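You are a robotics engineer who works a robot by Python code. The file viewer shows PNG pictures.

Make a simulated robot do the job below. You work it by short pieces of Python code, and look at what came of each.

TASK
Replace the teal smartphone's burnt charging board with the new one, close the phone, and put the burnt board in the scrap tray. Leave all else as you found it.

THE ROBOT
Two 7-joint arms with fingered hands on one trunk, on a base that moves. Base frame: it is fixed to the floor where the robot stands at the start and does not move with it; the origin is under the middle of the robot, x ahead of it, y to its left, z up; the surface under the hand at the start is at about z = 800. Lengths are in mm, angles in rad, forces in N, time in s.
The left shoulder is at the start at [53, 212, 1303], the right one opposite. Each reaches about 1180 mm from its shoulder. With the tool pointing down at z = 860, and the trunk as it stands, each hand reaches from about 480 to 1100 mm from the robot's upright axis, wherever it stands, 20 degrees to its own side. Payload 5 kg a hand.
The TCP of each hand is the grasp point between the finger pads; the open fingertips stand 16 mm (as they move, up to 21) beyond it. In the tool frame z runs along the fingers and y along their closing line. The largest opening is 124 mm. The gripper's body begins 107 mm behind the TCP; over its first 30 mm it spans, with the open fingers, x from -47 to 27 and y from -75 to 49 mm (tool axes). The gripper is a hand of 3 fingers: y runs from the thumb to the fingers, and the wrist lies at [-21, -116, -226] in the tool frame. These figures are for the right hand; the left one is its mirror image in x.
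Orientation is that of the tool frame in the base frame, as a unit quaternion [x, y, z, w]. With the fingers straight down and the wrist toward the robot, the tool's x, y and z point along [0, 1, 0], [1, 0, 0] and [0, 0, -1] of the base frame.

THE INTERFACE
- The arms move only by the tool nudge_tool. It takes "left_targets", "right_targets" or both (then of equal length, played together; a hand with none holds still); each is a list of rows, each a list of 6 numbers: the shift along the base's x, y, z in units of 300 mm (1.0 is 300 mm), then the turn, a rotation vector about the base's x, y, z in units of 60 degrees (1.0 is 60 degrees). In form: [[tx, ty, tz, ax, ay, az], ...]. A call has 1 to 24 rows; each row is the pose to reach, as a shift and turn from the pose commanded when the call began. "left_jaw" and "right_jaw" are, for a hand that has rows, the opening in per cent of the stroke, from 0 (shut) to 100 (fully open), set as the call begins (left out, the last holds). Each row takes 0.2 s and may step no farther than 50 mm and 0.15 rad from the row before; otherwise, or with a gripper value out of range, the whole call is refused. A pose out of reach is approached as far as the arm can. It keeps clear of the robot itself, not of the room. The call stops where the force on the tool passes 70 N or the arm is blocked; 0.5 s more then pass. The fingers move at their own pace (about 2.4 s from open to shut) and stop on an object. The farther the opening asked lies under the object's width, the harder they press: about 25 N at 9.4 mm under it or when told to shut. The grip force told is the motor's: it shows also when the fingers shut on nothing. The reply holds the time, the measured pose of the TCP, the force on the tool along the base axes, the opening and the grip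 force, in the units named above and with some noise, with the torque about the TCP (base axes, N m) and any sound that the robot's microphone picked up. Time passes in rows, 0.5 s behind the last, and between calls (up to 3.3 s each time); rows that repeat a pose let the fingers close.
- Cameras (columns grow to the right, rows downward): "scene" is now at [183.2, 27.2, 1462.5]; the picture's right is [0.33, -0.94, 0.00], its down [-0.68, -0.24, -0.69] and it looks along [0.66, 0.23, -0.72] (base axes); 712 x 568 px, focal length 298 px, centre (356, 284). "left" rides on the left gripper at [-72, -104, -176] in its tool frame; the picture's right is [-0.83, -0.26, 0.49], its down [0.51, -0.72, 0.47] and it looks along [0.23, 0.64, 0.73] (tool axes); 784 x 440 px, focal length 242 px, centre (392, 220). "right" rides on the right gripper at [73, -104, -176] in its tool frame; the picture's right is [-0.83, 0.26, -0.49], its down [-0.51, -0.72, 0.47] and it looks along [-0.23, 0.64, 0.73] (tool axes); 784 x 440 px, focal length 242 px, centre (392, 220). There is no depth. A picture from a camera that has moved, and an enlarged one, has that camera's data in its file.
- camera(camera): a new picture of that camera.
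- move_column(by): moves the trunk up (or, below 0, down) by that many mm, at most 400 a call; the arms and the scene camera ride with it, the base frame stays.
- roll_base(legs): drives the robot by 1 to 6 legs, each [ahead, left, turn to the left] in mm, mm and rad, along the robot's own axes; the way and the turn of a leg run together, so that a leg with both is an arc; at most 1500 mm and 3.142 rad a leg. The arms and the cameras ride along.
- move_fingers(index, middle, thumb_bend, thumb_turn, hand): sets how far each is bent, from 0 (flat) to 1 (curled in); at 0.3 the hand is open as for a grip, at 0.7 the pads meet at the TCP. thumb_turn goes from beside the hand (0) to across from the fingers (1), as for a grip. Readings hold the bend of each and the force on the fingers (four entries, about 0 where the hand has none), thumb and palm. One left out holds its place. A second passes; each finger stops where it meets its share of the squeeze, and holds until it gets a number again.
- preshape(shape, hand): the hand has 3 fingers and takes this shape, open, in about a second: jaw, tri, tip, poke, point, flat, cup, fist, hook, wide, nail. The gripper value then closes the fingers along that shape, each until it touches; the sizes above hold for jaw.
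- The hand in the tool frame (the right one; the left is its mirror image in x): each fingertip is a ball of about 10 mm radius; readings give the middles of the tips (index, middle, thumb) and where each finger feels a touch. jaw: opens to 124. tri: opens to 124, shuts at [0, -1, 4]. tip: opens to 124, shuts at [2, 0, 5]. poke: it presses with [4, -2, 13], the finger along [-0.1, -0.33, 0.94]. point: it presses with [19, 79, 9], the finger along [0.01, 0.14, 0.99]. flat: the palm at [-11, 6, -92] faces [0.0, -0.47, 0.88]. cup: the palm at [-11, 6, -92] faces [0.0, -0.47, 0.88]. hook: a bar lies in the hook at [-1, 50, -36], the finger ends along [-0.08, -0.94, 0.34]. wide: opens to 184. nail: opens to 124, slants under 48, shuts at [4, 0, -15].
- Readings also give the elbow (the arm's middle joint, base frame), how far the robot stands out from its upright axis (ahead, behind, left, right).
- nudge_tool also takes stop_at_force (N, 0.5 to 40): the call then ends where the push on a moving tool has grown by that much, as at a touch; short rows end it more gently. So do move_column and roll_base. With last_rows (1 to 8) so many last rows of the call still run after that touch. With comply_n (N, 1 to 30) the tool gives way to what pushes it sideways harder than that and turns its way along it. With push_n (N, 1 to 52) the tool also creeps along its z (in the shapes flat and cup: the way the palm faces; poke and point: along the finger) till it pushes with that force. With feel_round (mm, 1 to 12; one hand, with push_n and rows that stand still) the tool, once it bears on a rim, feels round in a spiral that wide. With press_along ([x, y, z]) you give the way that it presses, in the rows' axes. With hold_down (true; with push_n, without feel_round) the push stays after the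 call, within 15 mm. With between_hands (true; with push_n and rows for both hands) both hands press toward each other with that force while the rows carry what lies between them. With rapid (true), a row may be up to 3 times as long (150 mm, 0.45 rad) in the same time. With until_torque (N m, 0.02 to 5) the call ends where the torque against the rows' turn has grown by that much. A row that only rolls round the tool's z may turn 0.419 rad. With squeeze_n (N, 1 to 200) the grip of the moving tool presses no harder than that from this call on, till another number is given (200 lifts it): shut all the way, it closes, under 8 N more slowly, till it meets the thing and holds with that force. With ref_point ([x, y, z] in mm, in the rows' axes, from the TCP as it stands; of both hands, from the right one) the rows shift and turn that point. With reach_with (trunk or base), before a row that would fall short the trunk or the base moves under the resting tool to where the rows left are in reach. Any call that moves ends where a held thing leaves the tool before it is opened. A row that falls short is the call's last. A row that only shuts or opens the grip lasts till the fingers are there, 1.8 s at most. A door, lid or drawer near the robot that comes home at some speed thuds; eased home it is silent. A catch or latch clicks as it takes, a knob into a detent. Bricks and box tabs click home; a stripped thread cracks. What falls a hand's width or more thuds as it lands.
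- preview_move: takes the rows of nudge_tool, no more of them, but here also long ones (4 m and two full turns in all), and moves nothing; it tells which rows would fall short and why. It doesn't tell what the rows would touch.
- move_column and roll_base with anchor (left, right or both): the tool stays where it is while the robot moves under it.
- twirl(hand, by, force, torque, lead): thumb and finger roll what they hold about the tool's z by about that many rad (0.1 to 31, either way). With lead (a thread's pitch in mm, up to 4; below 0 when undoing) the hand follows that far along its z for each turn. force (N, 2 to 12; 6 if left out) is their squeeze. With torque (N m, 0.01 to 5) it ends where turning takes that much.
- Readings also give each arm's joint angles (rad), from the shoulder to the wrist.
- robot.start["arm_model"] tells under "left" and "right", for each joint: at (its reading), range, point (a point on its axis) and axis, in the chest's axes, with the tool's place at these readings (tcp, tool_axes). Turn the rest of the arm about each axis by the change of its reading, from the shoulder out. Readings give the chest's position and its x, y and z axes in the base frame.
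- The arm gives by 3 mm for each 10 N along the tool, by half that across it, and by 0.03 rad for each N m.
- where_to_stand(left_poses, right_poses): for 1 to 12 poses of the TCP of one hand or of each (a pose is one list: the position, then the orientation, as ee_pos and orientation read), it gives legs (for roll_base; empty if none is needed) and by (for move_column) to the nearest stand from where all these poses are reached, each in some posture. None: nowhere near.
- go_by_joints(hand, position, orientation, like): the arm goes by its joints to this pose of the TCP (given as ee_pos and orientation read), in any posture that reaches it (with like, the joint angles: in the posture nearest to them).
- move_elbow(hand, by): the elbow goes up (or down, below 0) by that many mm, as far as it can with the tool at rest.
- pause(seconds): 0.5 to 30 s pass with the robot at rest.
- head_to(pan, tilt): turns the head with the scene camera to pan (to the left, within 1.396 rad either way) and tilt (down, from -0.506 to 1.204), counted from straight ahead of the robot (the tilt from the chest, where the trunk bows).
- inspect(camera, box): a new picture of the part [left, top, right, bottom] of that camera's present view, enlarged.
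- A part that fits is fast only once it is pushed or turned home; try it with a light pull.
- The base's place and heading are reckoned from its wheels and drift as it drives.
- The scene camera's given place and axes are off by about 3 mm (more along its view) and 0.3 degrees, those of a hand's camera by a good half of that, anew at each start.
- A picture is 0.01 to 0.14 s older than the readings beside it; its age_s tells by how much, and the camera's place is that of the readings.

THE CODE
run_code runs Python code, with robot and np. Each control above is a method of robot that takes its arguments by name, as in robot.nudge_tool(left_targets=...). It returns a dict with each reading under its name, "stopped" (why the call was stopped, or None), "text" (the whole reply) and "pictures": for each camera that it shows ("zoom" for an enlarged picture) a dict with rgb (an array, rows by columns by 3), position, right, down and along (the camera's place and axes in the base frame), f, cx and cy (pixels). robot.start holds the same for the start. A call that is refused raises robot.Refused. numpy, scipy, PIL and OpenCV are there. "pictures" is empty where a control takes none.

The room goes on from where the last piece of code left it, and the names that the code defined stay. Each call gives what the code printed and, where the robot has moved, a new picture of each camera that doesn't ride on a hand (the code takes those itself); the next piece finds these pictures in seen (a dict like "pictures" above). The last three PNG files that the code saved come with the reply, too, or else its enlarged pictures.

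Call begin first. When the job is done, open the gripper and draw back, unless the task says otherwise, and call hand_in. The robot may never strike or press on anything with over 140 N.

Request:
begin()

```text
The code runs in /workdir/runs/start0.
time: 0.0
left_ee_pos: [626.9, 507.3, 1018.4]
left_orientation: [0.707, 0.707, 0.0, 0.0]
left_wrist_force: [-0.3, 0.0, 0.2]
left_ft_torque: [-0.04, 0.0, 0.0]
left_gripper_width: 123.4
left_grasp_force: 0.0
left_shape: jaw
left_bend: [0.3, 0.3, 0.3, 0.97]
left_finger forces: [0.1, 0.1, 0.0, 0.0, 0.0, 0.0]
left_fingertips: [[-9.3, 70.3, 4.2], [16.2, 70.5, 5.3], [-1.1, -72.0, 1.9]]
left_joint angles: [0.651, 0.578, 0.368, 1.993, 0.663, -1.765, -0.052]
left_elbow: [195.3, 483.4, 936.3]
right_ee_pos: [600.9, -33.1, 949.0]
right_orientation: [0.708, 0.707, 0.0, 0.0]
right_wrist_force: [0.2, 0.0, -0.1]
right_ft_torque: [0.01, 0.0, 0.0]
right_gripper_width: 123.7
right_grasp_force: 0.1
right_shape: jaw
right_bend: [0.3, 0.3, 0.3, 0.97]
right_finger forces: [0.0, 0.0, 0.0, 0.0, 0.1, 0.0]
right_fingertips: [[9.1, 71.3, 4.8], [-15.9, 72.0, 6.0], [-0.3, -72.3, 2.1]]
right_joint angles: [0.726, 0.171, -0.513, 2.215, 0.005, -1.885, 0.541]
right_elbow: [251.3, -273.8, 870.8]
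trunk travel left (down, up): [-491.0, 72.0]
robot x, y, heading: [-1.8, 3.8, -0.002]
stands out: [723.0, 260.0, 598.0, 359.0]
chest position: [33.9, 0.4, 1309.9]
chest axes: [[0.9349, 0.0, -0.355], [0.0, 1.0, 0.0], [0.355, 0.0, 0.9349]]
head pan, tilt: [0.335, 0.803]
at 0 s; pictures: scene
```

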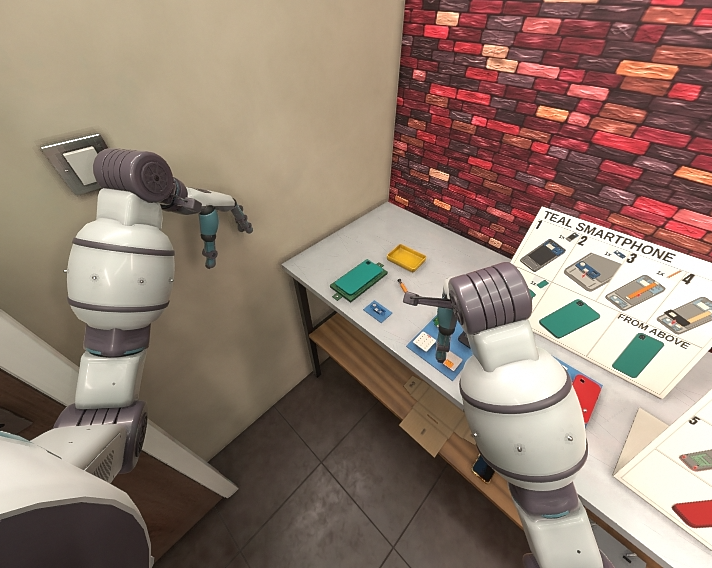

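```python
import numpy as np
from PIL import Image
print(robot.start.keys())
print(robot.start["arm_model"])
def save(p,name,scale=1):
    im=Image.fromarray(np.asarray(p['rgb']).astype(np.uint8))
    if scale!=1: im=im.resize((int(im.width*scale),int(im.height*scale)),Image.LANCZOS)
    im.save(name)
r=robot.inspect(camera='scene',box=[490,190,712,410])
print(r['text']); print({k:v for k,v in r['pictures']['zoom'].items() if k!='rgb'}, r['pictures']['zoom']['rgb'].shape)
save(r['pictures']['zoom'],'a.png')
r=robot.inspect(camera='scene',box=[310,230,490,390])
save(r['pictures']['zoom'],'b.png')
r=robot.camera(camera='right')
save(r['pictures']['right'],'c.png')
```

```text
dict_keys(['stopped', 'text', 'time', 'left_ee_pos', 'left_orientation', 'left_wrist_force', 'left_ft_torque', 'left_gripper_width', 'left_grasp_force', 'left_shape', 'left_bend', 'left_finger forces', 'left_fingertips', 'left_joint angles', 'left_elbow', 'right_ee_pos', 'right_orientation', 'right_wrist_force', 'right_ft_torque', 'right_gripper_width', 'right_grasp_force', 'right_shape', 'right_bend', 'right_finger forces', 'right_fingertips', 'right_joint angles', 'right_elbow', 'trunk travel left (down, up)', 'robot x, y, heading', 'stands out', 'chest position', 'chest axes', 'head pan, tilt', 'pictures', 'arm_model'])
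{'left': {'at': [0.65083, 0.5784, 0.36879, 1.99352, 0.66288, -1.76418, -0.05184], 'range': [[-1.15192, 2.96706], [-0.40143, 2.56563], [-2.56563, 2.56563], [0.03491, 2.51327], [-2.86234, 2.86234], [-2.00713, 2.00713], [-3.00197, 3.00197]], 'point': [[20.0, 127.9, 0.0], [20.0, 211.7, 0.0], [92.8, 290.2, -95.6], [285.1, 484.1, -292.7], [361.7, 513.7, -172.3], [469.7, 529.0, 107.5], [516.3, 529.0, 78.2]], 'axis': [[0.0, -1.0, 0.0], [0.7955, 0.0, 0.6059], [-0.5073, -0.5467, 0.6661], [0.5957, -0.781, -0.1873], [-0.3598, -0.051, -0.9316], [0.0277, -0.9986, 0.044], [-0.8461, 0.0, 0.5331]], 'slides': [False, False, False, False, False, False, False], 'tcp': [658.0, 507.6, -62.2], 'tool_axes': [[-0.0001, 1.0, -0.0001], [0.9349, 0.0001, 0.3549], [0.3549, -0.0001, -0.9349]]}, 'right': {'at': [0.72553, 0.17157, -0.5133, 2.21482, 0.00576, -1.88548, 0.5407], 'range': [[-1.15192, 2.96706], [-0.40143, 2.56563], [-2.56563, 2.56563], [0.03491, 2.51327], [-2.86234, 2.86234], [-2.00713, 2.00713], [-3.00197, 3.00197]], 'point': [[20.0, -128.0, 0.0], [20.0, -211.7, 0.0], [113.8, -236.2, -105.8], [358.2, -276.0, -334.1], [416.7, -201.3, -223.4], [468.6, -54.4, 33.3], [515.1, -54.4, 3.9]], 'axis': [[0.0, -1.0, 0.0], [-0.7481, 0.0, -0.6636], [0.6538, -0.1707, -0.7371], [0.2687, -0.8584, 0.4371], [0.173, 0.4894, 0.8547], [0.2742, -0.8574, 0.4354], [0.846, -0.0002, -0.5331]], 'slides': [False, False, False, False, False, False, False], 'tcp': [656.9, -33.1, -136.5], 'tool_axes': [[0.0003, 1.0, 0.0001], [0.9349, -0.0003, 0.3548], [0.3548, -0.0001, -0.9349]]}}
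2.58 times; it has an f, cx and cy of its own
{'position': array([ 183.2,   27.2, 1462.5]), 'right': array([ 0.3288, -0.9444,  0.    ]), 'down': array([-0.6791, -0.2364, -0.695 ]), 'along': array([ 0.6563,  0.2285, -0.719 ]), 'f': 769.4, 'cx': -207.1, 'cy': 242.7, 'age_s': 0.014} (568, 712, 3)
at 0 s; pictures: a.png, b.png, c.png
```

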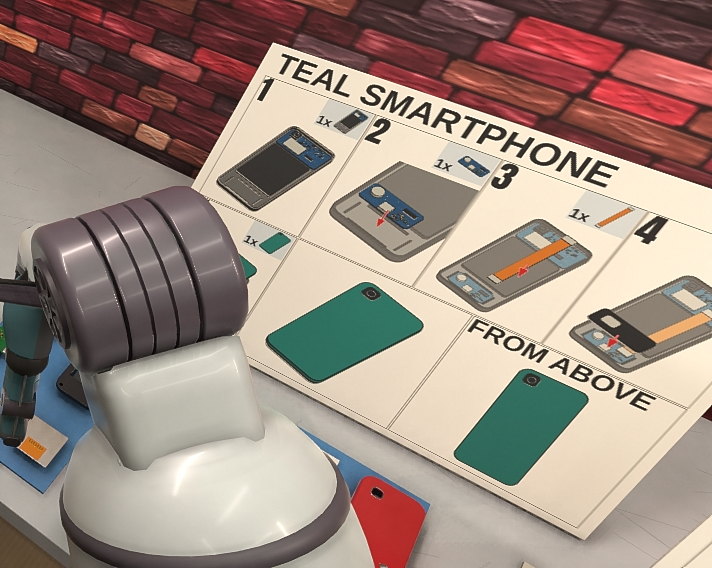

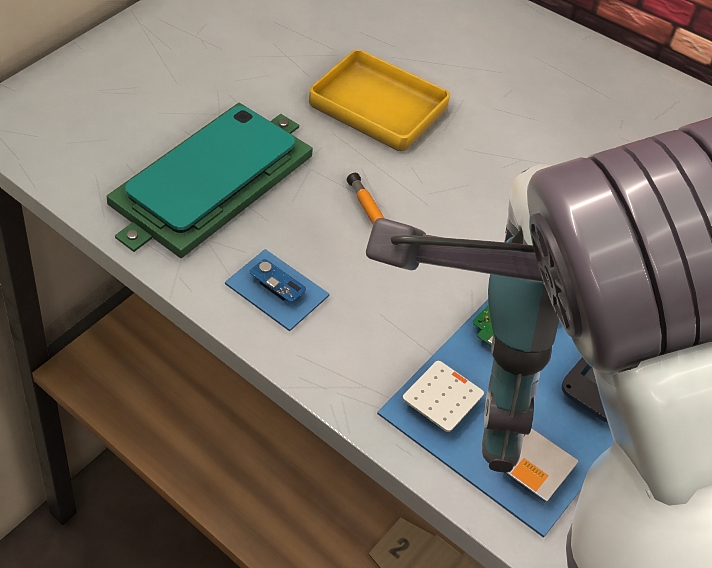

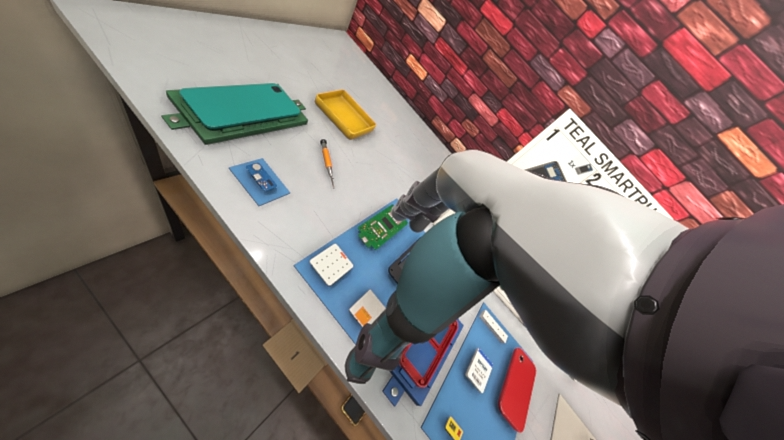

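```python
from scipy.spatial.transform import Rotation as R
import cv2
def ray(p,u,v):
    d=np.array(p['along'])+np.array(p['right'])*(u-p['cx'])/p['f']+np.array(p['down'])*(v-p['cy'])/p['f']
    return d/np.linalg.norm(d)
def onz(p,u,v,z=800):
    d=ray(p,u,v); o=np.array(p['position'],float)
    return o+d*(z-o[2])/d[2]
def proj(p,X):
    d=np.array(X,float)-np.array(p['position'],float)
    zc=d@np.array(p['along'])
    return np.array([p['cx']+p['f']*(d@np.array(p['right']))/zc, p['cy']+p['f']*(d@np.array(p['down']))/zc])
def tri(obs):
    A=np.zeros((3,3));b=np.zeros(3)
    for p,u,v in obs:
        d=ray(p,u,v);M=np.eye(3)-np.outer(d,d);A+=M;b+=M@np.array(p['position'],float)
    X=np.linalg.solve(A,b)
    return X,[np.round(proj(p,X)-[u,v],1) for p,u,v in obs]
np.set_printoptions(precision=2,suppress=True,linewidth=160)
p0=robot.start['pictures']['scene']
for n,(u,v) in dict(phone=(359,277),tray=(406,258),board=(377,311),sd=(402,286),corner=(282,263),back=(389,202),edge=(500,430)).items():
    print(n,onz(p0,u,v))
r=robot.head_to(pan=-0.6,tilt=0.7)
print(r['pictures'].keys())
save(r['pictures']['scene'],'a.png')
r=robot.head_to(pan=-1.35,tilt=0.7)
save(r['pictures']['scene'],'b.png')
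r=robot.head_to(pan=1.3,tilt=0.7)
save(r['pictures']['scene'],'c.png')
r=robot.head_to(pan=-0.2,tilt=0.6)
```

```text
phone [820.14 238.91 800.  ]
tray [958.76 118.44 800.  ]
board [706.73 146.26 800.  ]
sd [826.32 101.48 800.  ]
corner [798.72 501.49 800.  ]
back [1287.34  264.41  800.  ]
edge [ 484.88 -187.7   800.  ]
dict_keys([])
Traceback (most recent call last):
  File "code2", line 26, in <module>
    save(r['pictures']['scene'],'a.png')
         ~~~~~~~~~~~~~^^^^^^^^^
KeyError: 'scene'
at 2 s; pictures: scene
```

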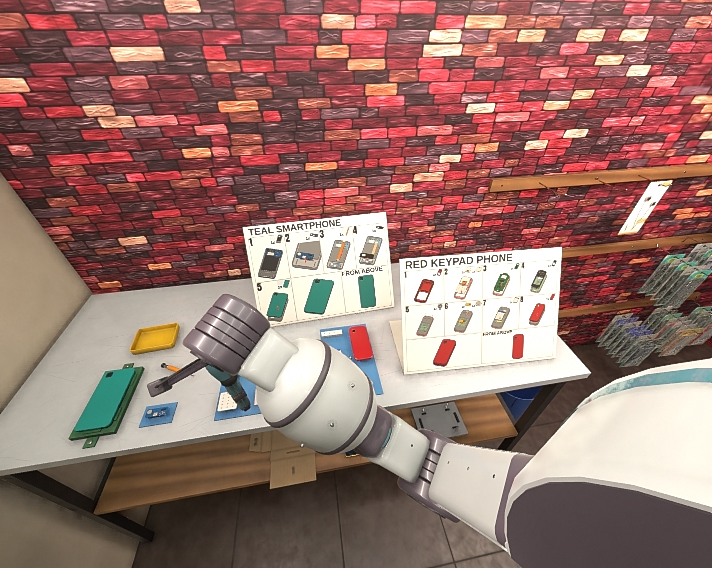

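```python
r=robot.inspect(camera='scene',box=[238,205,398,333])
save(r['pictures']['zoom'],'a.png',1.5)
r=robot.inspect(camera='scene',box=[245,225,325,289])
save(r['pictures']['zoom'],'b.png',1.5)
r=robot.inspect(camera='scene',box=[315,215,395,279])
save(r['pictures']['zoom'],'c.png',1.5)
```

```text
at 2 s; pictures: a.png, b.png, c.png
```

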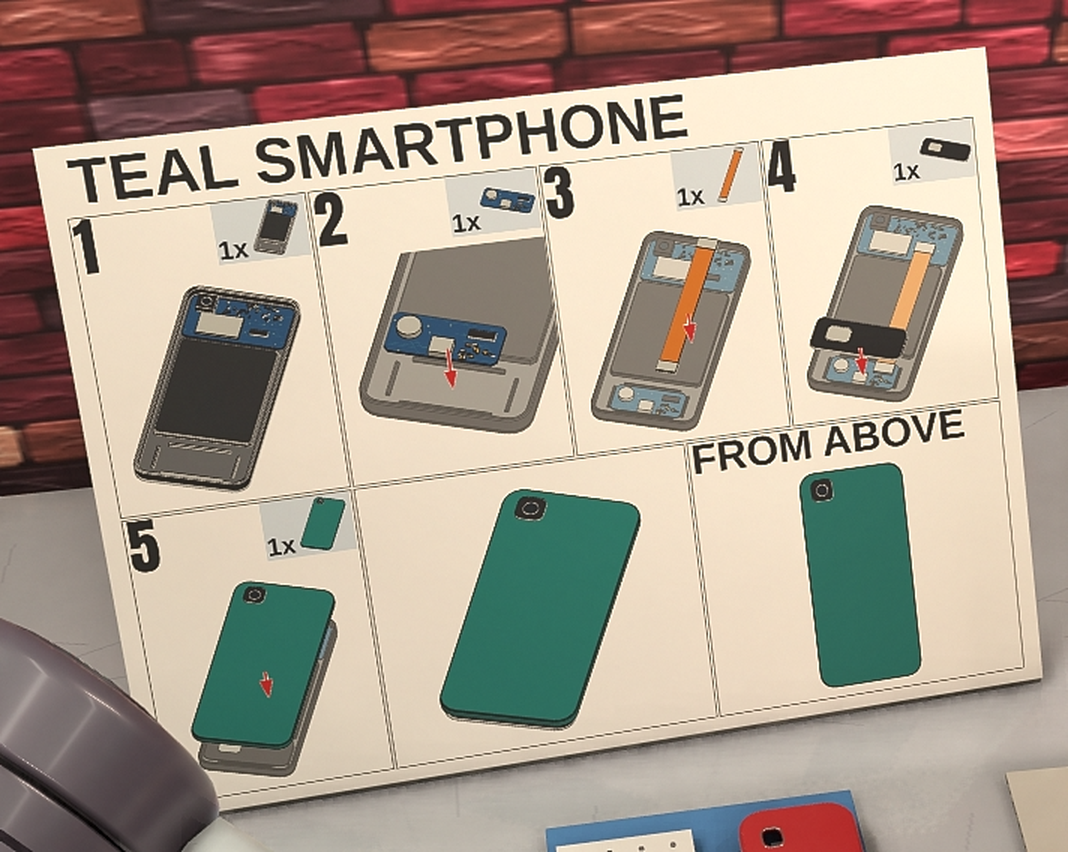

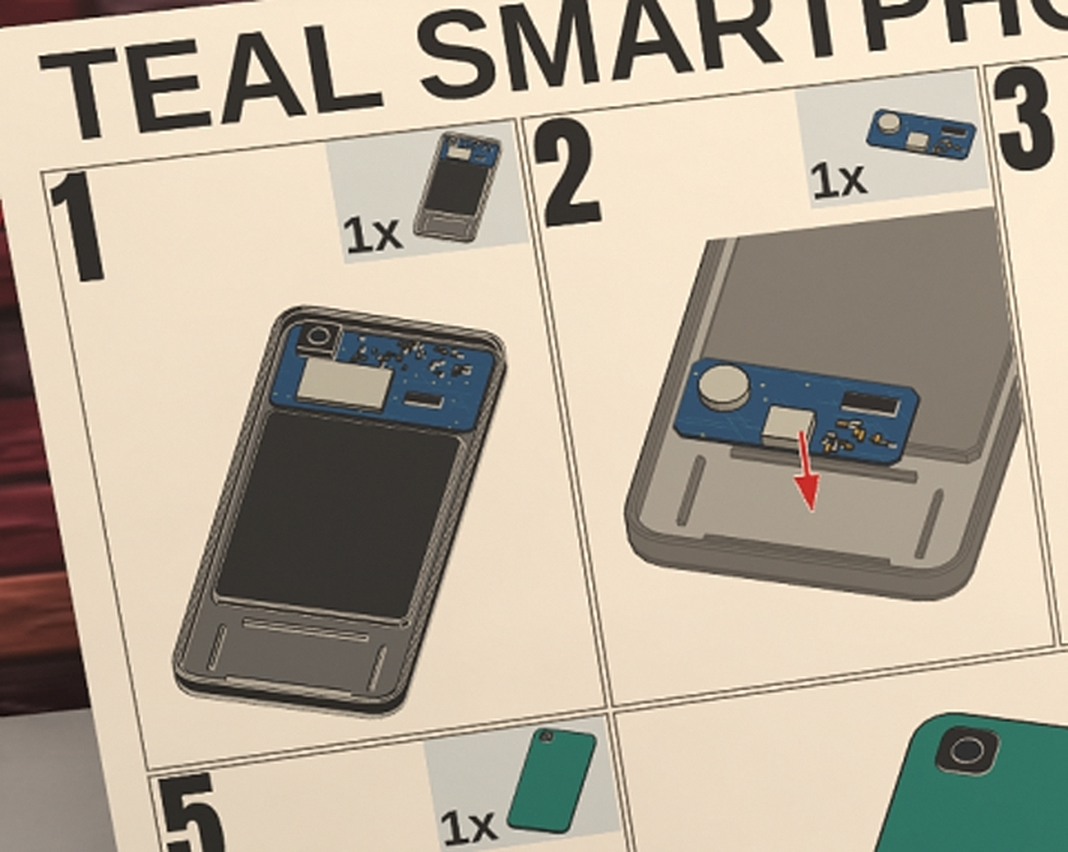

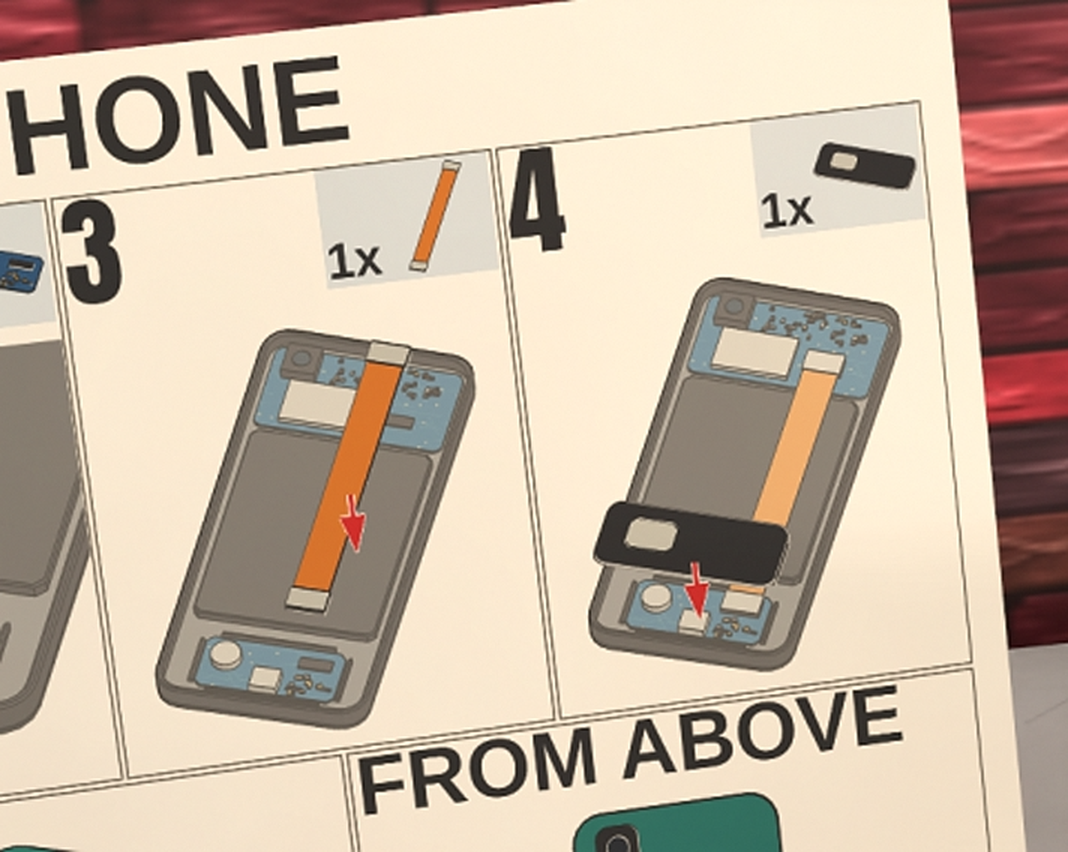

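```python
def cam(c):
    return robot.camera(camera=c)['pictures'][c]
def zoom(c,box):
    return robot.inspect(camera=c,box=[int(round(b)) for b in box])['pictures']['zoom']
r=robot.head_to(pan=1.3,tilt=0.8)
save(cam('scene'),'a.png')
r=robot.head_to(pan=0.25,tilt=0.8)
p=cam('scene')
c=proj(p,[820,239,815]);print(c)
z=zoom('scene',[c[0]-45,c[1]-36,c[0]+45,c[1]+36]);save(z,'b.png',1.5);zs0=z
save(cam('left'),'c.png')
```

```text
[338.28 274.93]
at 6 s; pictures: scene, a.png, b.png, c.png
```

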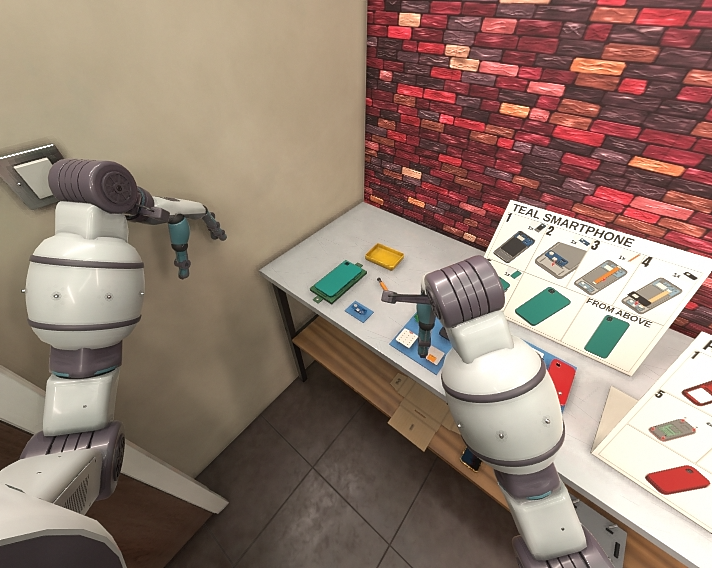

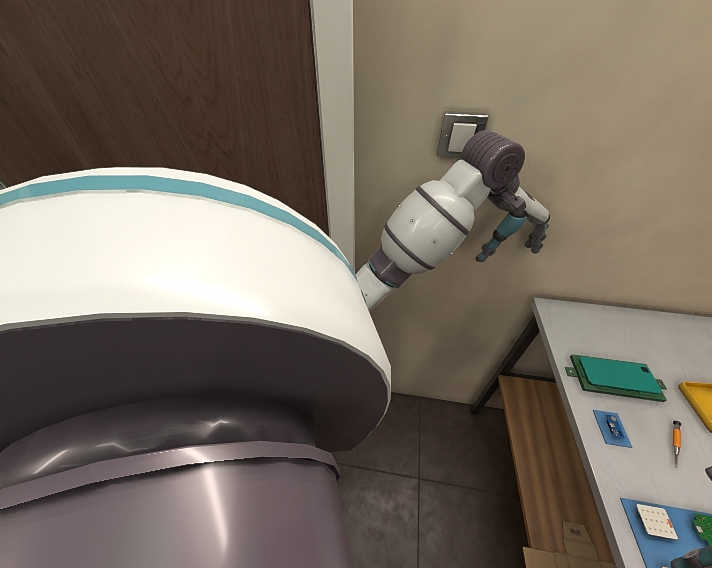

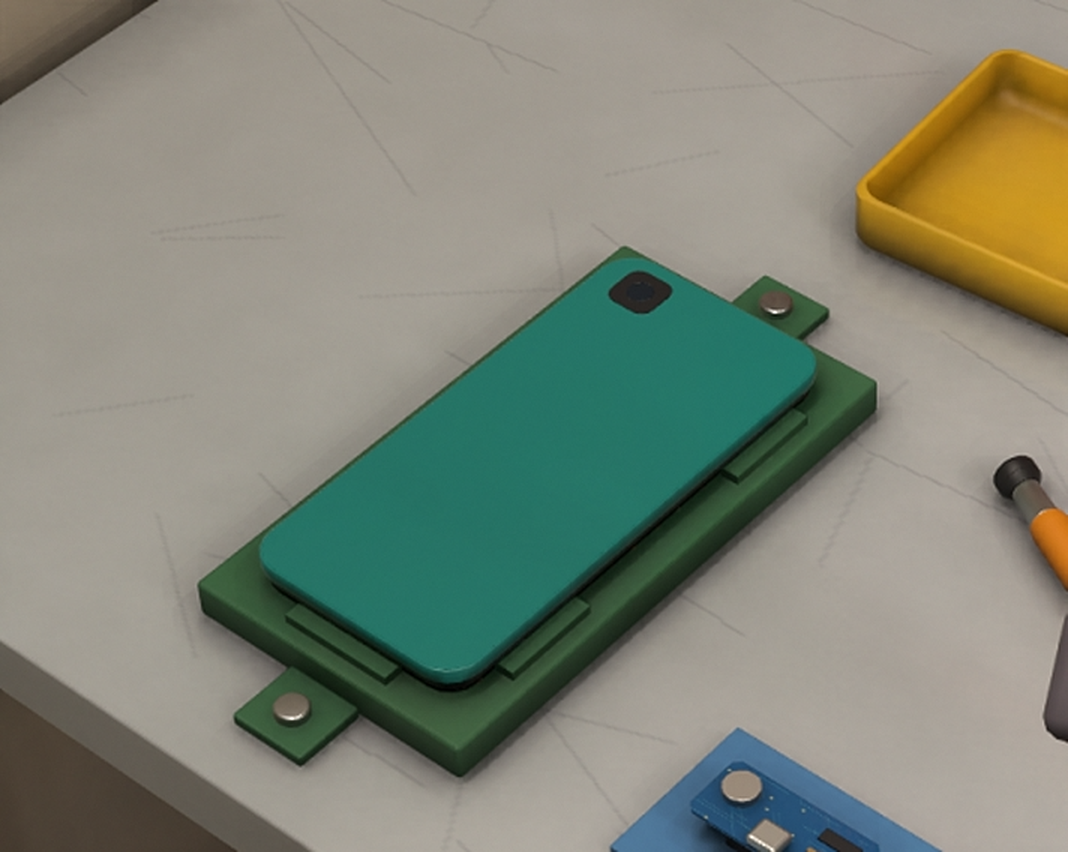

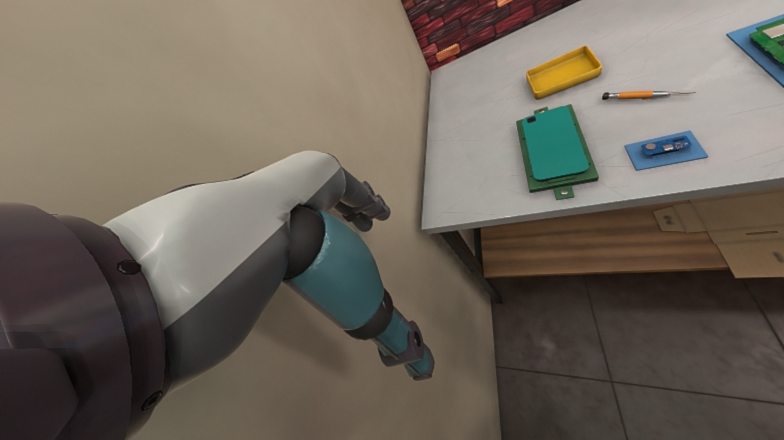

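```python
r=robot.camera(camera='left');print(r['text'])
pl=r['pictures']['left']
zl0=zoom('left',[490,90,690,202]);save(zl0,'a.png',1.5)
zr0=zoom('right',[150,70,370,200]);save(zr0,'b.png',1.5)
print({k:v for k,v in zl0.items() if k!='rgb'})
L=[robot.camera(camera='right') for i in range(5)]
for r in L: print(r.get('right_ee_pos'),r.get('right_orientation'),r['pictures']['right']['position'],r['pictures']['right']['along'].tolist(),r.get('time'))
```

```text
taken
{'position': array([ 523.5,  434.9, 1194.9]), 'right': array([-0.26, -0.83, -0.49]), 'down': array([-0.72,  0.51, -0.47]), 'along': array([ 0.64,  0.23, -0.73]), 'f': 949.8, 'cx': -384.2, 'cy': 510.1, 'age_s': 0.039}
None None [ 496.5   39.6 1125.2] [0.64, -0.2339, -0.7319] None
None None [ 496.5   39.6 1125.2] [0.64, -0.2339, -0.7319] None
None None [ 496.5   39.6 1125.2] [0.64, -0.2339, -0.7319] None
None None [ 496.5   39.6 1125.2] [0.64, -0.2339, -0.7319] None
None None [ 496.5   39.6 1125.2] [0.64, -0.2339, -0.7319] None
at 6 s; pictures: a.png, b.png
```

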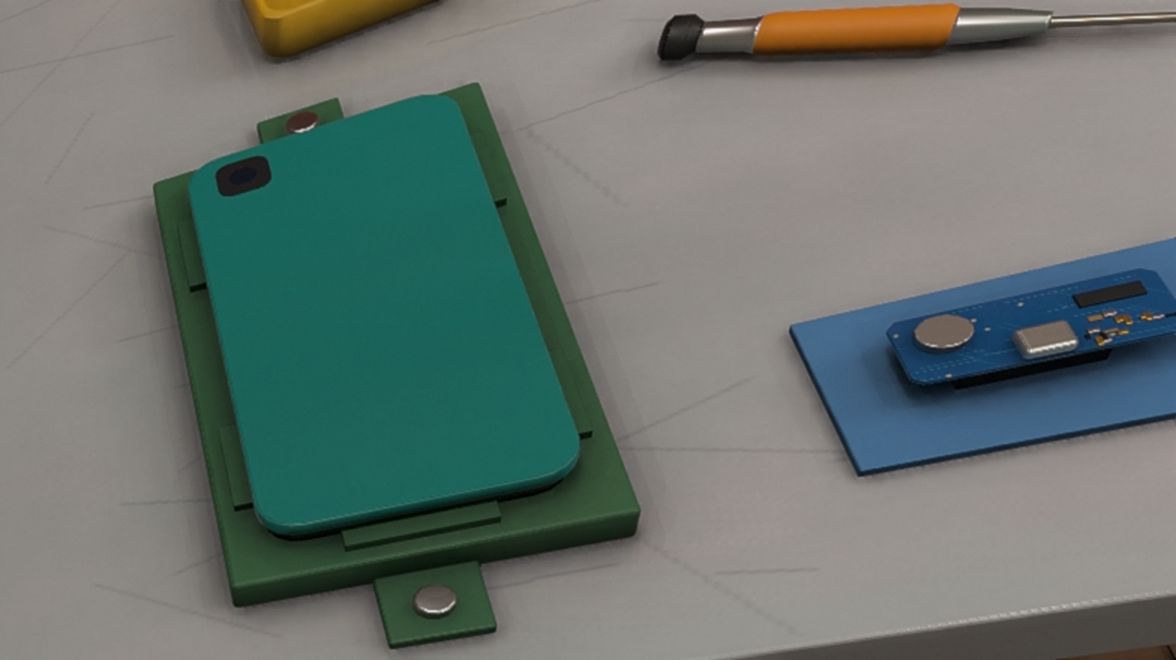

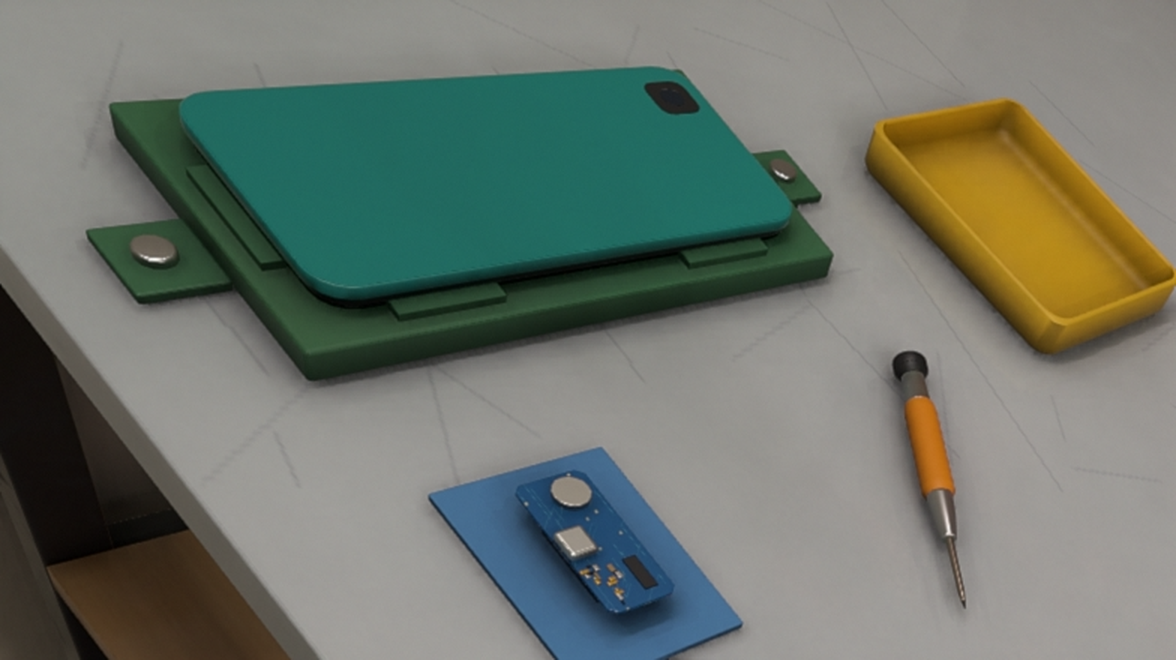

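```python
def T3(name,*obs):
    X,e=tri([(p,u/s,v/s) for p,s,u,v in obs]);print(name,X,e);return X
S=1.5
b1=T3('bolt near',(zs0,S,292,706),(zl0,S,435,599),(zr0,S,154,248))
b2=T3('bolt far',(zs0,S,776,302),(zl0,S,303,121),(zr0,S,783,169))
c1=T3('holder near right top',(zs0,S,460,748),(zl0,S,639,511),(zr0,S,304,355))
c2=T3('holder near left top',(zs0,S,198,584),(zl0,S,232,589),(zr0,S,110,104))
c3=T3('holder far right top',(zs0,S,877,381),(zl0,S,478,83),(zr0,S,832,254))
c4=T3('holder far left top',(zs0,S,625,246),(zl0,S,153,184))
cm=T3('cam',(zs0,S,641,291),(zl0,S,244,175),(zr0,S,672,97))
mt=T3('motor',(zs0,S,741,786),(zl0,S,944,330),(zr0,S,571,490))
pd=T3('pad',(zs0,S,738,728),(zl0,S,790,326),(zr0,S,601,447))
d=b2-b1;print(np.arctan2(d[1],d[0]),np.linalg.norm(d),(b1+b2)/2)
print(np.linalg.norm(c1-c2),np.linalg.norm(c1-c3))
for i in range(4):
    r=robot.pause(seconds=0.5);print(r['right_ee_pos'],r['right_orientation'],r['right_wrist_force'],r['right_fingertips'],r['right_joint angles'])
print(r['text'])
```

```text
bolt near [727.97 276.36 800.96] [array([ -0.2, -12.6]), array([2.2, 4.4]), array([0.3, 7.9])]
bolt far [904.62 193.24 801.67] [array([  4.1, -12.1]), array([2.4, 4.2]), array([-4.1,  3.6])]
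holder near right top [720.15 229.8  805.59] [array([ -1. , -10.4]), array([2.5, 4.8]), array([1.8, 5.8])]
holder near left top [758.86 312.45 805.12] [array([ -0.2, -13.5]), array([2.4, 3.8]), array([-0.5,  9. ])]
holder far right top [874.25 157.74 806.23] [array([  3.4, -10.6]), array([2. , 3.7]), array([-3.5,  3.4])]
holder far left top [912.57 240.22 804.18] [array([ 2.2, -9.4]), array([3.3, 7.3])]
cam [882.98 226.63 817.43] [array([  3.2, -12.7]), array([2.6, 4.1]), array([-3.9,  4.7])]
motor [722.09 157.67 810.21] [array([  2.1, -10.9]), array([1.4, 5.6]), array([-1.4,  4.8])]
pad [751.35 165.95 796.61] [array([  2. , -10.5]), array([1.4, 4.8]), array([-1.6,  4.5])]
-0.43980044149059716 195.23573530190723 [816.3  234.8  801.31]
91.26907794998999 170.1194472831436
[600.9, -33.1, 949.1] [0.708, 0.707, 0.0, 0.0] [-0.4, -0.1, 0.3] [[9.1, 71.3, 4.8], [-15.9, 72.0, 6.0], [-0.3, -72.3, 2.1]] [0.726, 0.171, -0.513, 2.215, 0.005, -1.885, 0.541]
[600.9, -33.1, 949.1] [0.708, 0.707, 0.0, 0.0] [0.6, 0.4, 0.1] [[9.1, 71.3, 4.8], [-15.9, 72.0, 6.0], [-0.3, -72.3, 2.1]] [0.726, 0.171, -0.513, 2.215, 0.005, -1.885, 0.541]
[600.9, -33.1, 949.0] [0.708, 0.707, 0.0, 0.0] [0.5, 0.1, -0.6] [[9.1, 71.3, 4.8], [-15.9, 72.0, 6.0], [-0.3, -72.3, 2.1]] [0.726, 0.171, -0.513, 2.215, 0.005, -1.885, 0.541]
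[600.9, -33.1, 949.1] [0.708, 0.707, 0.0, 0.0] [0.1, 0.4, -0.3] [[9.1, 71.3, 4.8], [-15.9, 72.0, 6.0], [-0.3, -72.3, 2.1]] [0.726, 0.171, -0.513, 2.215, 0.005, -1.885, 0.541]
time: 7.6
left_ee_pos: [626.9, 507.3, 1018.4]
left_orientation: [0.707, 0.707, 0.0, 0.0]
left_wrist_force: [-0.5, -0.7, -0.2]
left_mean force: [0.6, 0.37, -0.01]
left_ft_torque: [0.02, 0.01, -0.01]
left_gripper_width: 123.4
left_grasp_force: 0.0
left_shape: jaw
left_bend: [0.3, 0.3, 0.3, 0.97]
left_finger forces: [0.0, 0.0, 0.0, 0.0, 0.1, 0.0]
left_fingertips: [[-9.3, 70.3, 4.2], [16.2, 70.5, 5.3], [-1.1, -72.0, 1.9]]
left_joint angles: [0.651, 0.578, 0.368, 1.993, 0.663, -1.765, -0.052]
left_elbow: [195.3, 483.4, 936.3]
right_ee_pos: [600.9, -33.1, 949.1]
right_orientation: [0.708, 0.707, 0.0, 0.0]
right_wrist_force: [0.1, 0.4, -0.3]
right_mean force: [-0.17, 0.03, -0.14]
right_ft_torque: [-0.03, -0.01, -0.03]
right_gripper_width: 123.4
right_grasp_force: 0.0
right_shape: jaw
right_bend: [0.3, 0.3, 0.3, 0.97]
right_finger forces: [0.0, 0.1, 0.0, 0.0, 0.0, 0.0]
right_fingertips: [[9.1, 71.3, 4.8], [-15.9, 72.0, 6.0], [-0.3, -72.3, 2.1]]
right_joint angles: [0.726, 0.171, -0.513, 2.215, 0.005, -1.885, 0.541]
right_elbow: [251.3, -273.8, 870.8]
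trunk travel left (down, up): [-491.0, 72.0]
robot x, y, heading: [-1.8, 3.8, -0.002]
stands out: [723.0, 260.0, 598.0, 359.0]
chest position: [33.9, 0.4, 1309.9]
chest axes: [[0.9349, 0.0, -0.355], [0.0, 1.0, 0.0], [0.355, 0.0, 0.9349]]
head pan, tilt: [0.25, 0.799]
at 8 s; pictures: scene
```

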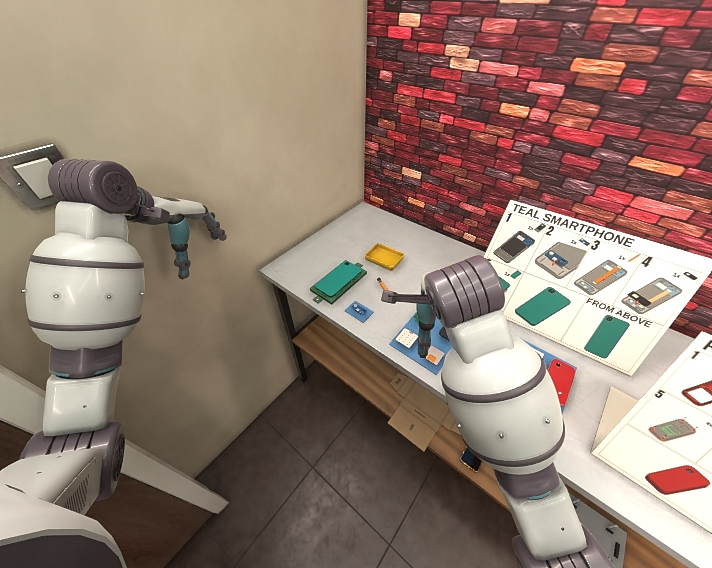

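```python
import json
ST={}
def upd(r):
    global ST
    if 'right_ee_pos' in r: ST=r
    return r
upd(r)
def P(h='right'): return np.array(ST[h+'_ee_pos'],float)
def Q(h='right'): return R.from_quat(ST[h+'_orientation'])
R0=R.from_quat([0.70710678,0.70710678,0,0])
def Rd(yaw): return R.from_euler('z',yaw)*R0
def rows_to(h,pos=None,rot=None,step=40,astep=0.12,n=None):
    d=np.zeros(3) if pos is None else np.array(pos,float)-P(h)
    w=np.zeros(3) if rot is None else (rot*Q(h).inv()).as_rotvec()
    if n is None: n=int(max(1,np.ceil(np.linalg.norm(d)/step),np.ceil(np.linalg.norm(w)/astep)))
    return [list(d*(i/n)/300)+list(w*(i/n)/(np.pi/3)) for i in range(1,n+1)]
def show(r,h='right'):
    keys=['ee_pos','orientation','wrist_force','mean force','ft_torque','gripper_width','grasp_force','finger forces','fingertips']
    print('t',r.get('time'),'stop:',r.get('stopped'),'|',' '.join(f"{k}={r.get(h+'_'+k)}" for k in keys if r.get(h+'_'+k) is not None))
    for l in r['text'].split('\n'):
        k=l.split(':')[0]
        if k not in KNOWN: print('   >>',l)
KNOWN=set(l.split(':')[0] for l in r['text'].split('\n'))
def nud(h,rows,jaw=None,quiet=False,**kw):
    a={h+'_targets':[[float(x) for x in row] for row in rows]}
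    if jaw is not None: a[h+'_jaw']=float(jaw)
    r=upd(robot.nudge_tool(**a,**kw))
    if not quiet or r['stopped']: show(r,h)
    return r
def goto(h,pos=None,rot=None,jaw=None,step=40,astep=0.12,quiet=False,hold=0,**kw):
    rows=rows_to(h,pos,rot,step,astep)
    while len(rows)>24-hold:
        r=nud(h,rows[:20],jaw,quiet=True,**kw)
        if r['stopped']: return r
        rows=rows_to(h,pos,rot,step,astep)
    return nud(h,rows+[rows[-1]]*hold,jaw,quiet=quiet,**kw)
def rel(h,d,n=1,jaw=None,hold=0,w=(0,0,0),**kw):
    d=np.array(d,float);w=np.array(w,float)
    rows=[list(d*(i/n)/300)+list(w*(i/n)/(np.pi/3)) for i in range(1,n+1)]
    return nud(h,rows+[rows[-1]]*hold,jaw,**kw)
def prev(h,*poses):
    rows=[]
    for pos,rot in poses:
        rows.append([float(x) for x in rows_to(h,pos,rot,n=1)[0]])
    print(robot.preview_move(**{h+'_targets':rows})['text'])
TH=-0.44
prev('right',([816,235,950],Rd(TH+np.pi/2)),([816,235,810],Rd(TH+np.pi/2)),([958,118,850],Rd(TH+np.pi/2)))
prev('right',([816,235,950],Rd(TH)),([816,235,810],Rd(TH)),([958,118,850],Rd(TH)))
print(robot.where_to_stand(right_poses=[[816,235,810]+list(Rd(TH+np.pi/2).as_quat()),[958,118,850]+list(Rd(TH).as_quat())])['text'])
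```

```text
right hand would fall short: row 3 (row 3: the arm is stretched; short by 8.0 mm and 0.0 rad; the last pose is in reach with the trunk moved by -50.0 mm; with reach_with the robot looks for a place from which the rows are in reach)
right fingertips at the last pose, as now bent (base frame): [[979.0, 186.0, 846.0], [1002.0, 176.0, 845.0], [927.0, 53.0, 848.0]]
every row is in reach
right fingertips at the last pose, as now bent (base frame): [[1025.0, 96.0, 846.0], [1016.0, 73.0, 845.0], [892.0, 149.0, 848.0]]
legs: [[150.0, 75.0, 0.0]]
by: 0.0
at 8 s; pictures: scene
```

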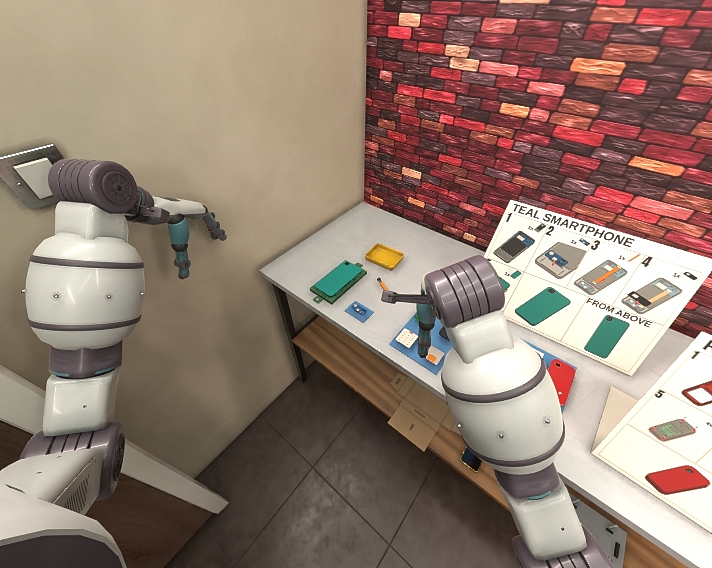

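```python
e1=np.array([np.cos(TH),np.sin(TH),0]);e2=np.array([-np.sin(TH),np.cos(TH),0])
p=seen['scene']
for uv in [(200,473),(300,378),(222,510)]:
    X=onz(p,*uv,z=0);print(X,X@e1,X@e2)
for uv in [(259,271),(363,202),(600,480)]:
    X=onz(p,*uv,z=798);print(X,X@e1,X@e2)
prev('left',([520,360,1018],Rd(0)))
r=goto('left',[520,360,1018],Rd(0));print(r['left_elbow'],r['stands out'])
r=goto('right',[580,-33,1000],Rd(0))
robot.head_to(pan=0,tilt=1.2)
```

```text
[318.61 735.9    0.  ] -25.18339709690008 801.5154718794397
[825.18 485.83   0.  ] 539.6439381960195 791.0316451846047
[229.4  576.41   0.  ] -37.96162358096965 619.2212343118476
[790.76 499.46 798.  ] 502.6971527082673 788.7052814900217
[1289.07  270.48  798.  ] 1051.0773875079103 793.7798572354601
[ 422.95 -396.92  798.  ] 551.726817116261 -178.96443260726568
every row is in reach
left fingertips at the last pose, as now bent (base frame): [[592.0, 351.0, 1014.0], [592.0, 376.0, 1013.0], [449.0, 360.0, 1016.0]]
t 9.1 stop: None | ee_pos=[520.0, 359.8, 1019.4] orientation=[0.707, 0.707, 0.003, 0.0] wrist_force=[0.3, -0.1, -0.8] ft_torque=[0.0, 0.02, 0.04] gripper_width=123.7 grasp_force=0.1 finger forces=[0.0, 0.0, 0.0, 0.0, 0.0, 0.0] fingertips=[[-9.3, 70.3, 4.2], [16.2, 70.5, 5.3], [-1.1, -72.0, 1.9]]
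   >> left joints allow a turn about the tool's z of: [4.014, -0.524]
[107.6, 524.4, 945.4] [696.0, 260.0, 619.0, 359.0]
t 10.0 stop: None | ee_pos=[579.5, -31.8, 999.0] orientation=[0.707, 0.707, 0.0, 0.002] wrist_force=[0.6, -0.1, -0.6] ft_torque=[-0.02, 0.0, -0.01] gripper_width=123.5 grasp_force=0.0 finger forces=[0.0, 0.0, 0.0, 0.1, 0.0, 0.1] fingertips=[[9.1, 71.3, 4.8], [-15.9, 72.0, 6.0], [-0.3, -72.3, 2.1]]
   >> right joints allow a turn about the tool's z of: [0.0, -4.363]
at 11 s; pictures: scene
```

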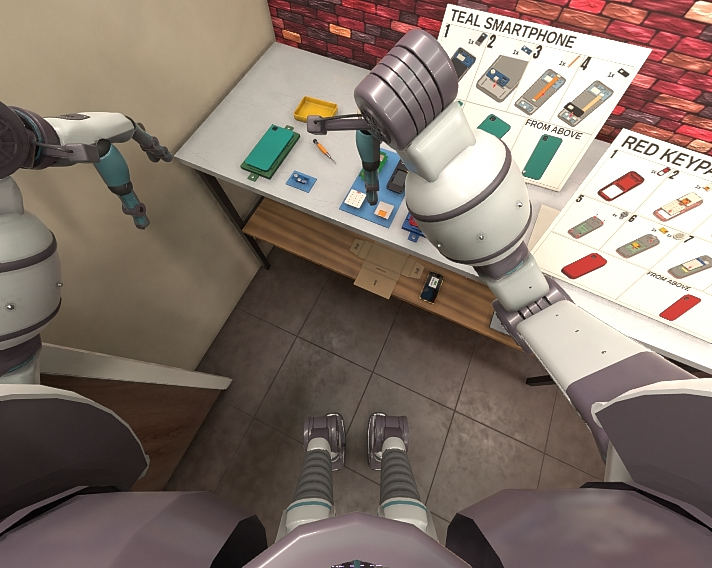

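```python
p=seen['scene']
for uv in [(196,370),(268,268),(231,381),(222,390),(165,490),(325,415),(390,415),(530,384)]:
    X=onz(p,*uv,z=0);print(uv,X,X@e1,X@e2)
robot.head_to(pan=1.39,tilt=0.5)
pa=cam('scene');save(pa,'a.png')
save(cam('left'),'b.png')
robot.head_to(pan=0.9,tilt=1.1)
```

```text
(196, 370) [292.98 742.91   0.  ] -51.358547453867466 796.9367519138435
(268, 268) [812.2  464.53   0.  ] 536.9772474018439 766.2306105290661
(231, 381) [244.39 572.99   0.  ] -22.9436510572856 622.5117436282704
(222, 390) [205.5  607.87   0.  ] -72.98669757843363 637.5067926855961
(165, 490) [-177.99  776.97    0.  ] -491.9790096506467 627.1520647835606
(325, 415) [101.75 136.74   0.  ] 33.81812950163505 167.0526296821739
(390, 415) [ 101.84 -149.85    0.  ] 155.96337893040032 -92.19815924995366
(530, 384) [ 231.75 -794.59    0.  ] 548.1283462708128 -620.1948043623015
at 15 s; pictures: scene, a.png, b.png
```

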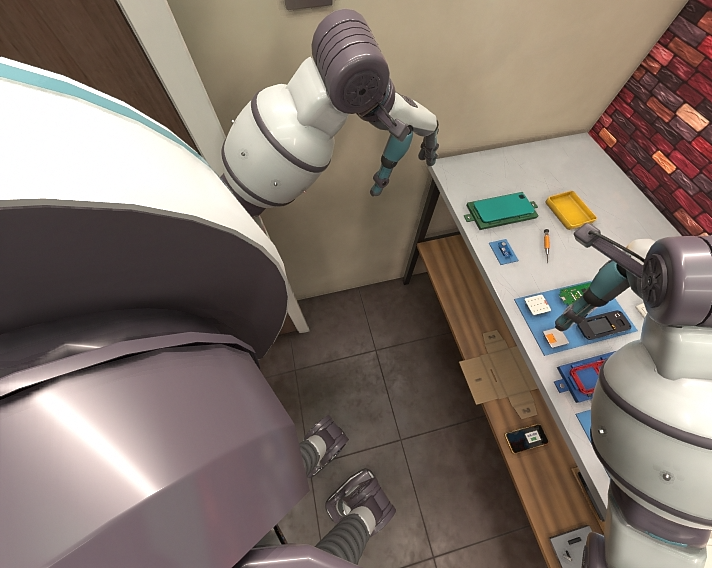

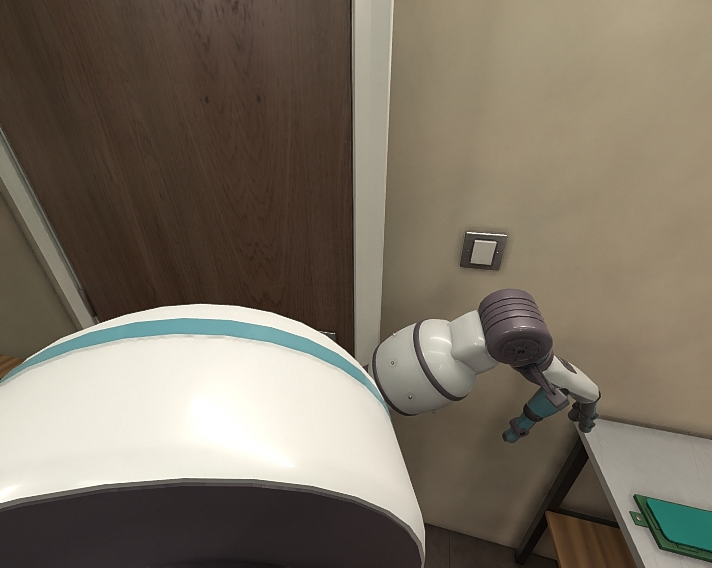

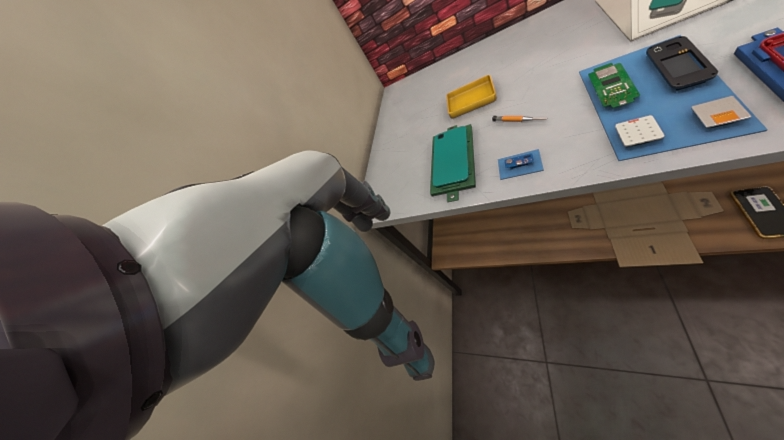

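```python
r=upd(robot.move_elbow(hand='left',by=-100));show(r,'left');print(r['left_elbow'],r['stands out'],r['left_joint angles'],r['right_elbow'])
```

```text
t 16.0 stop: None | ee_pos=[520.1, 360.8, 1017.8] orientation=[0.707, 0.707, 0.0, 0.002] wrist_force=[0.0, 0.7, -1.2] ft_torque=[0.04, -0.01, 0.0] gripper_width=123.7 grasp_force=0.1 finger forces=[0.0, 0.0, 0.0, 0.0, 0.0, 0.0] fingertips=[[-9.3, 70.3, 4.2], [16.2, 70.5, 5.3], [-1.1, -72.0, 1.9]]
   >> left hand out of reach, approached as far as the arm can: row 1
[169.7, 384.0, 871.5] [675.0, 260.0, 464.0, 417.0] [0.543, 0.335, 0.347, 2.417, 0.497, -2.0, 0.04] [308.8, -332.5, 916.8]
at 16 s; pictures: scene
```

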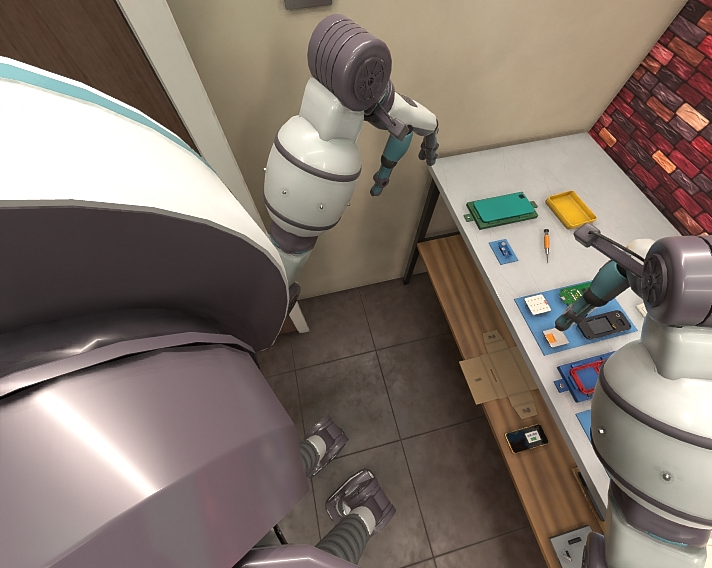

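```python
r=upd(robot.roll_base(legs=[[100,40,0]]));show(r);print(r['robot x, y, heading'],r['left_ee_pos'],r['left_elbow'],r['right_elbow'])
r=upd(robot.preshape(shape='nail',hand='right'));show(r);print(r['right_bend'])
robot.head_to(pan=0.25,tilt=0.85)
save(cam('right'),'a.png',1.5)
save(cam('left'),'b.png',1.5)
```

```text
t 17.9 stop: None | ee_pos=[678.6, 7.1, 999.5] orientation=[0.707, 0.708, -0.001, 0.0] wrist_force=[1.1, 0.5, -0.3] ft_torque=[0.03, 0.0, 0.0] gripper_width=123.5 grasp_force=0.1 finger forces=[0.0, 0.0, 0.1, 0.1, 0.1, 0.0] fingertips=[[9.1, 71.3, 4.8], [-15.9, 72.0, 6.0], [-0.3, -72.3, 2.1]]
[103.0, 38.3, -0.0] [619.0, 399.2, 1018.1] [266.4, 421.0, 867.1] [409.7, -291.3, 914.2]
t 18.8 stop: None | ee_pos=[679.5, 6.0, 999.9] orientation=[0.707, 0.708, -0.001, 0.0] wrist_force=[-0.3, -0.6, 0.6] ft_torque=[0.02, -0.02, 0.01] gripper_width=116.5 grasp_force=0.1 finger forces=[0.0, 0.1, 0.0, 0.1, 0.0, 0.0] fingertips=[[0.4, 71.2, 2.8], [-12.9, -3.9, -54.8], [-0.3, -72.3, 2.1]]
[0.31, 0.92, 0.3, 0.97]
at 22 s; pictures: scene, a.png, b.png
```

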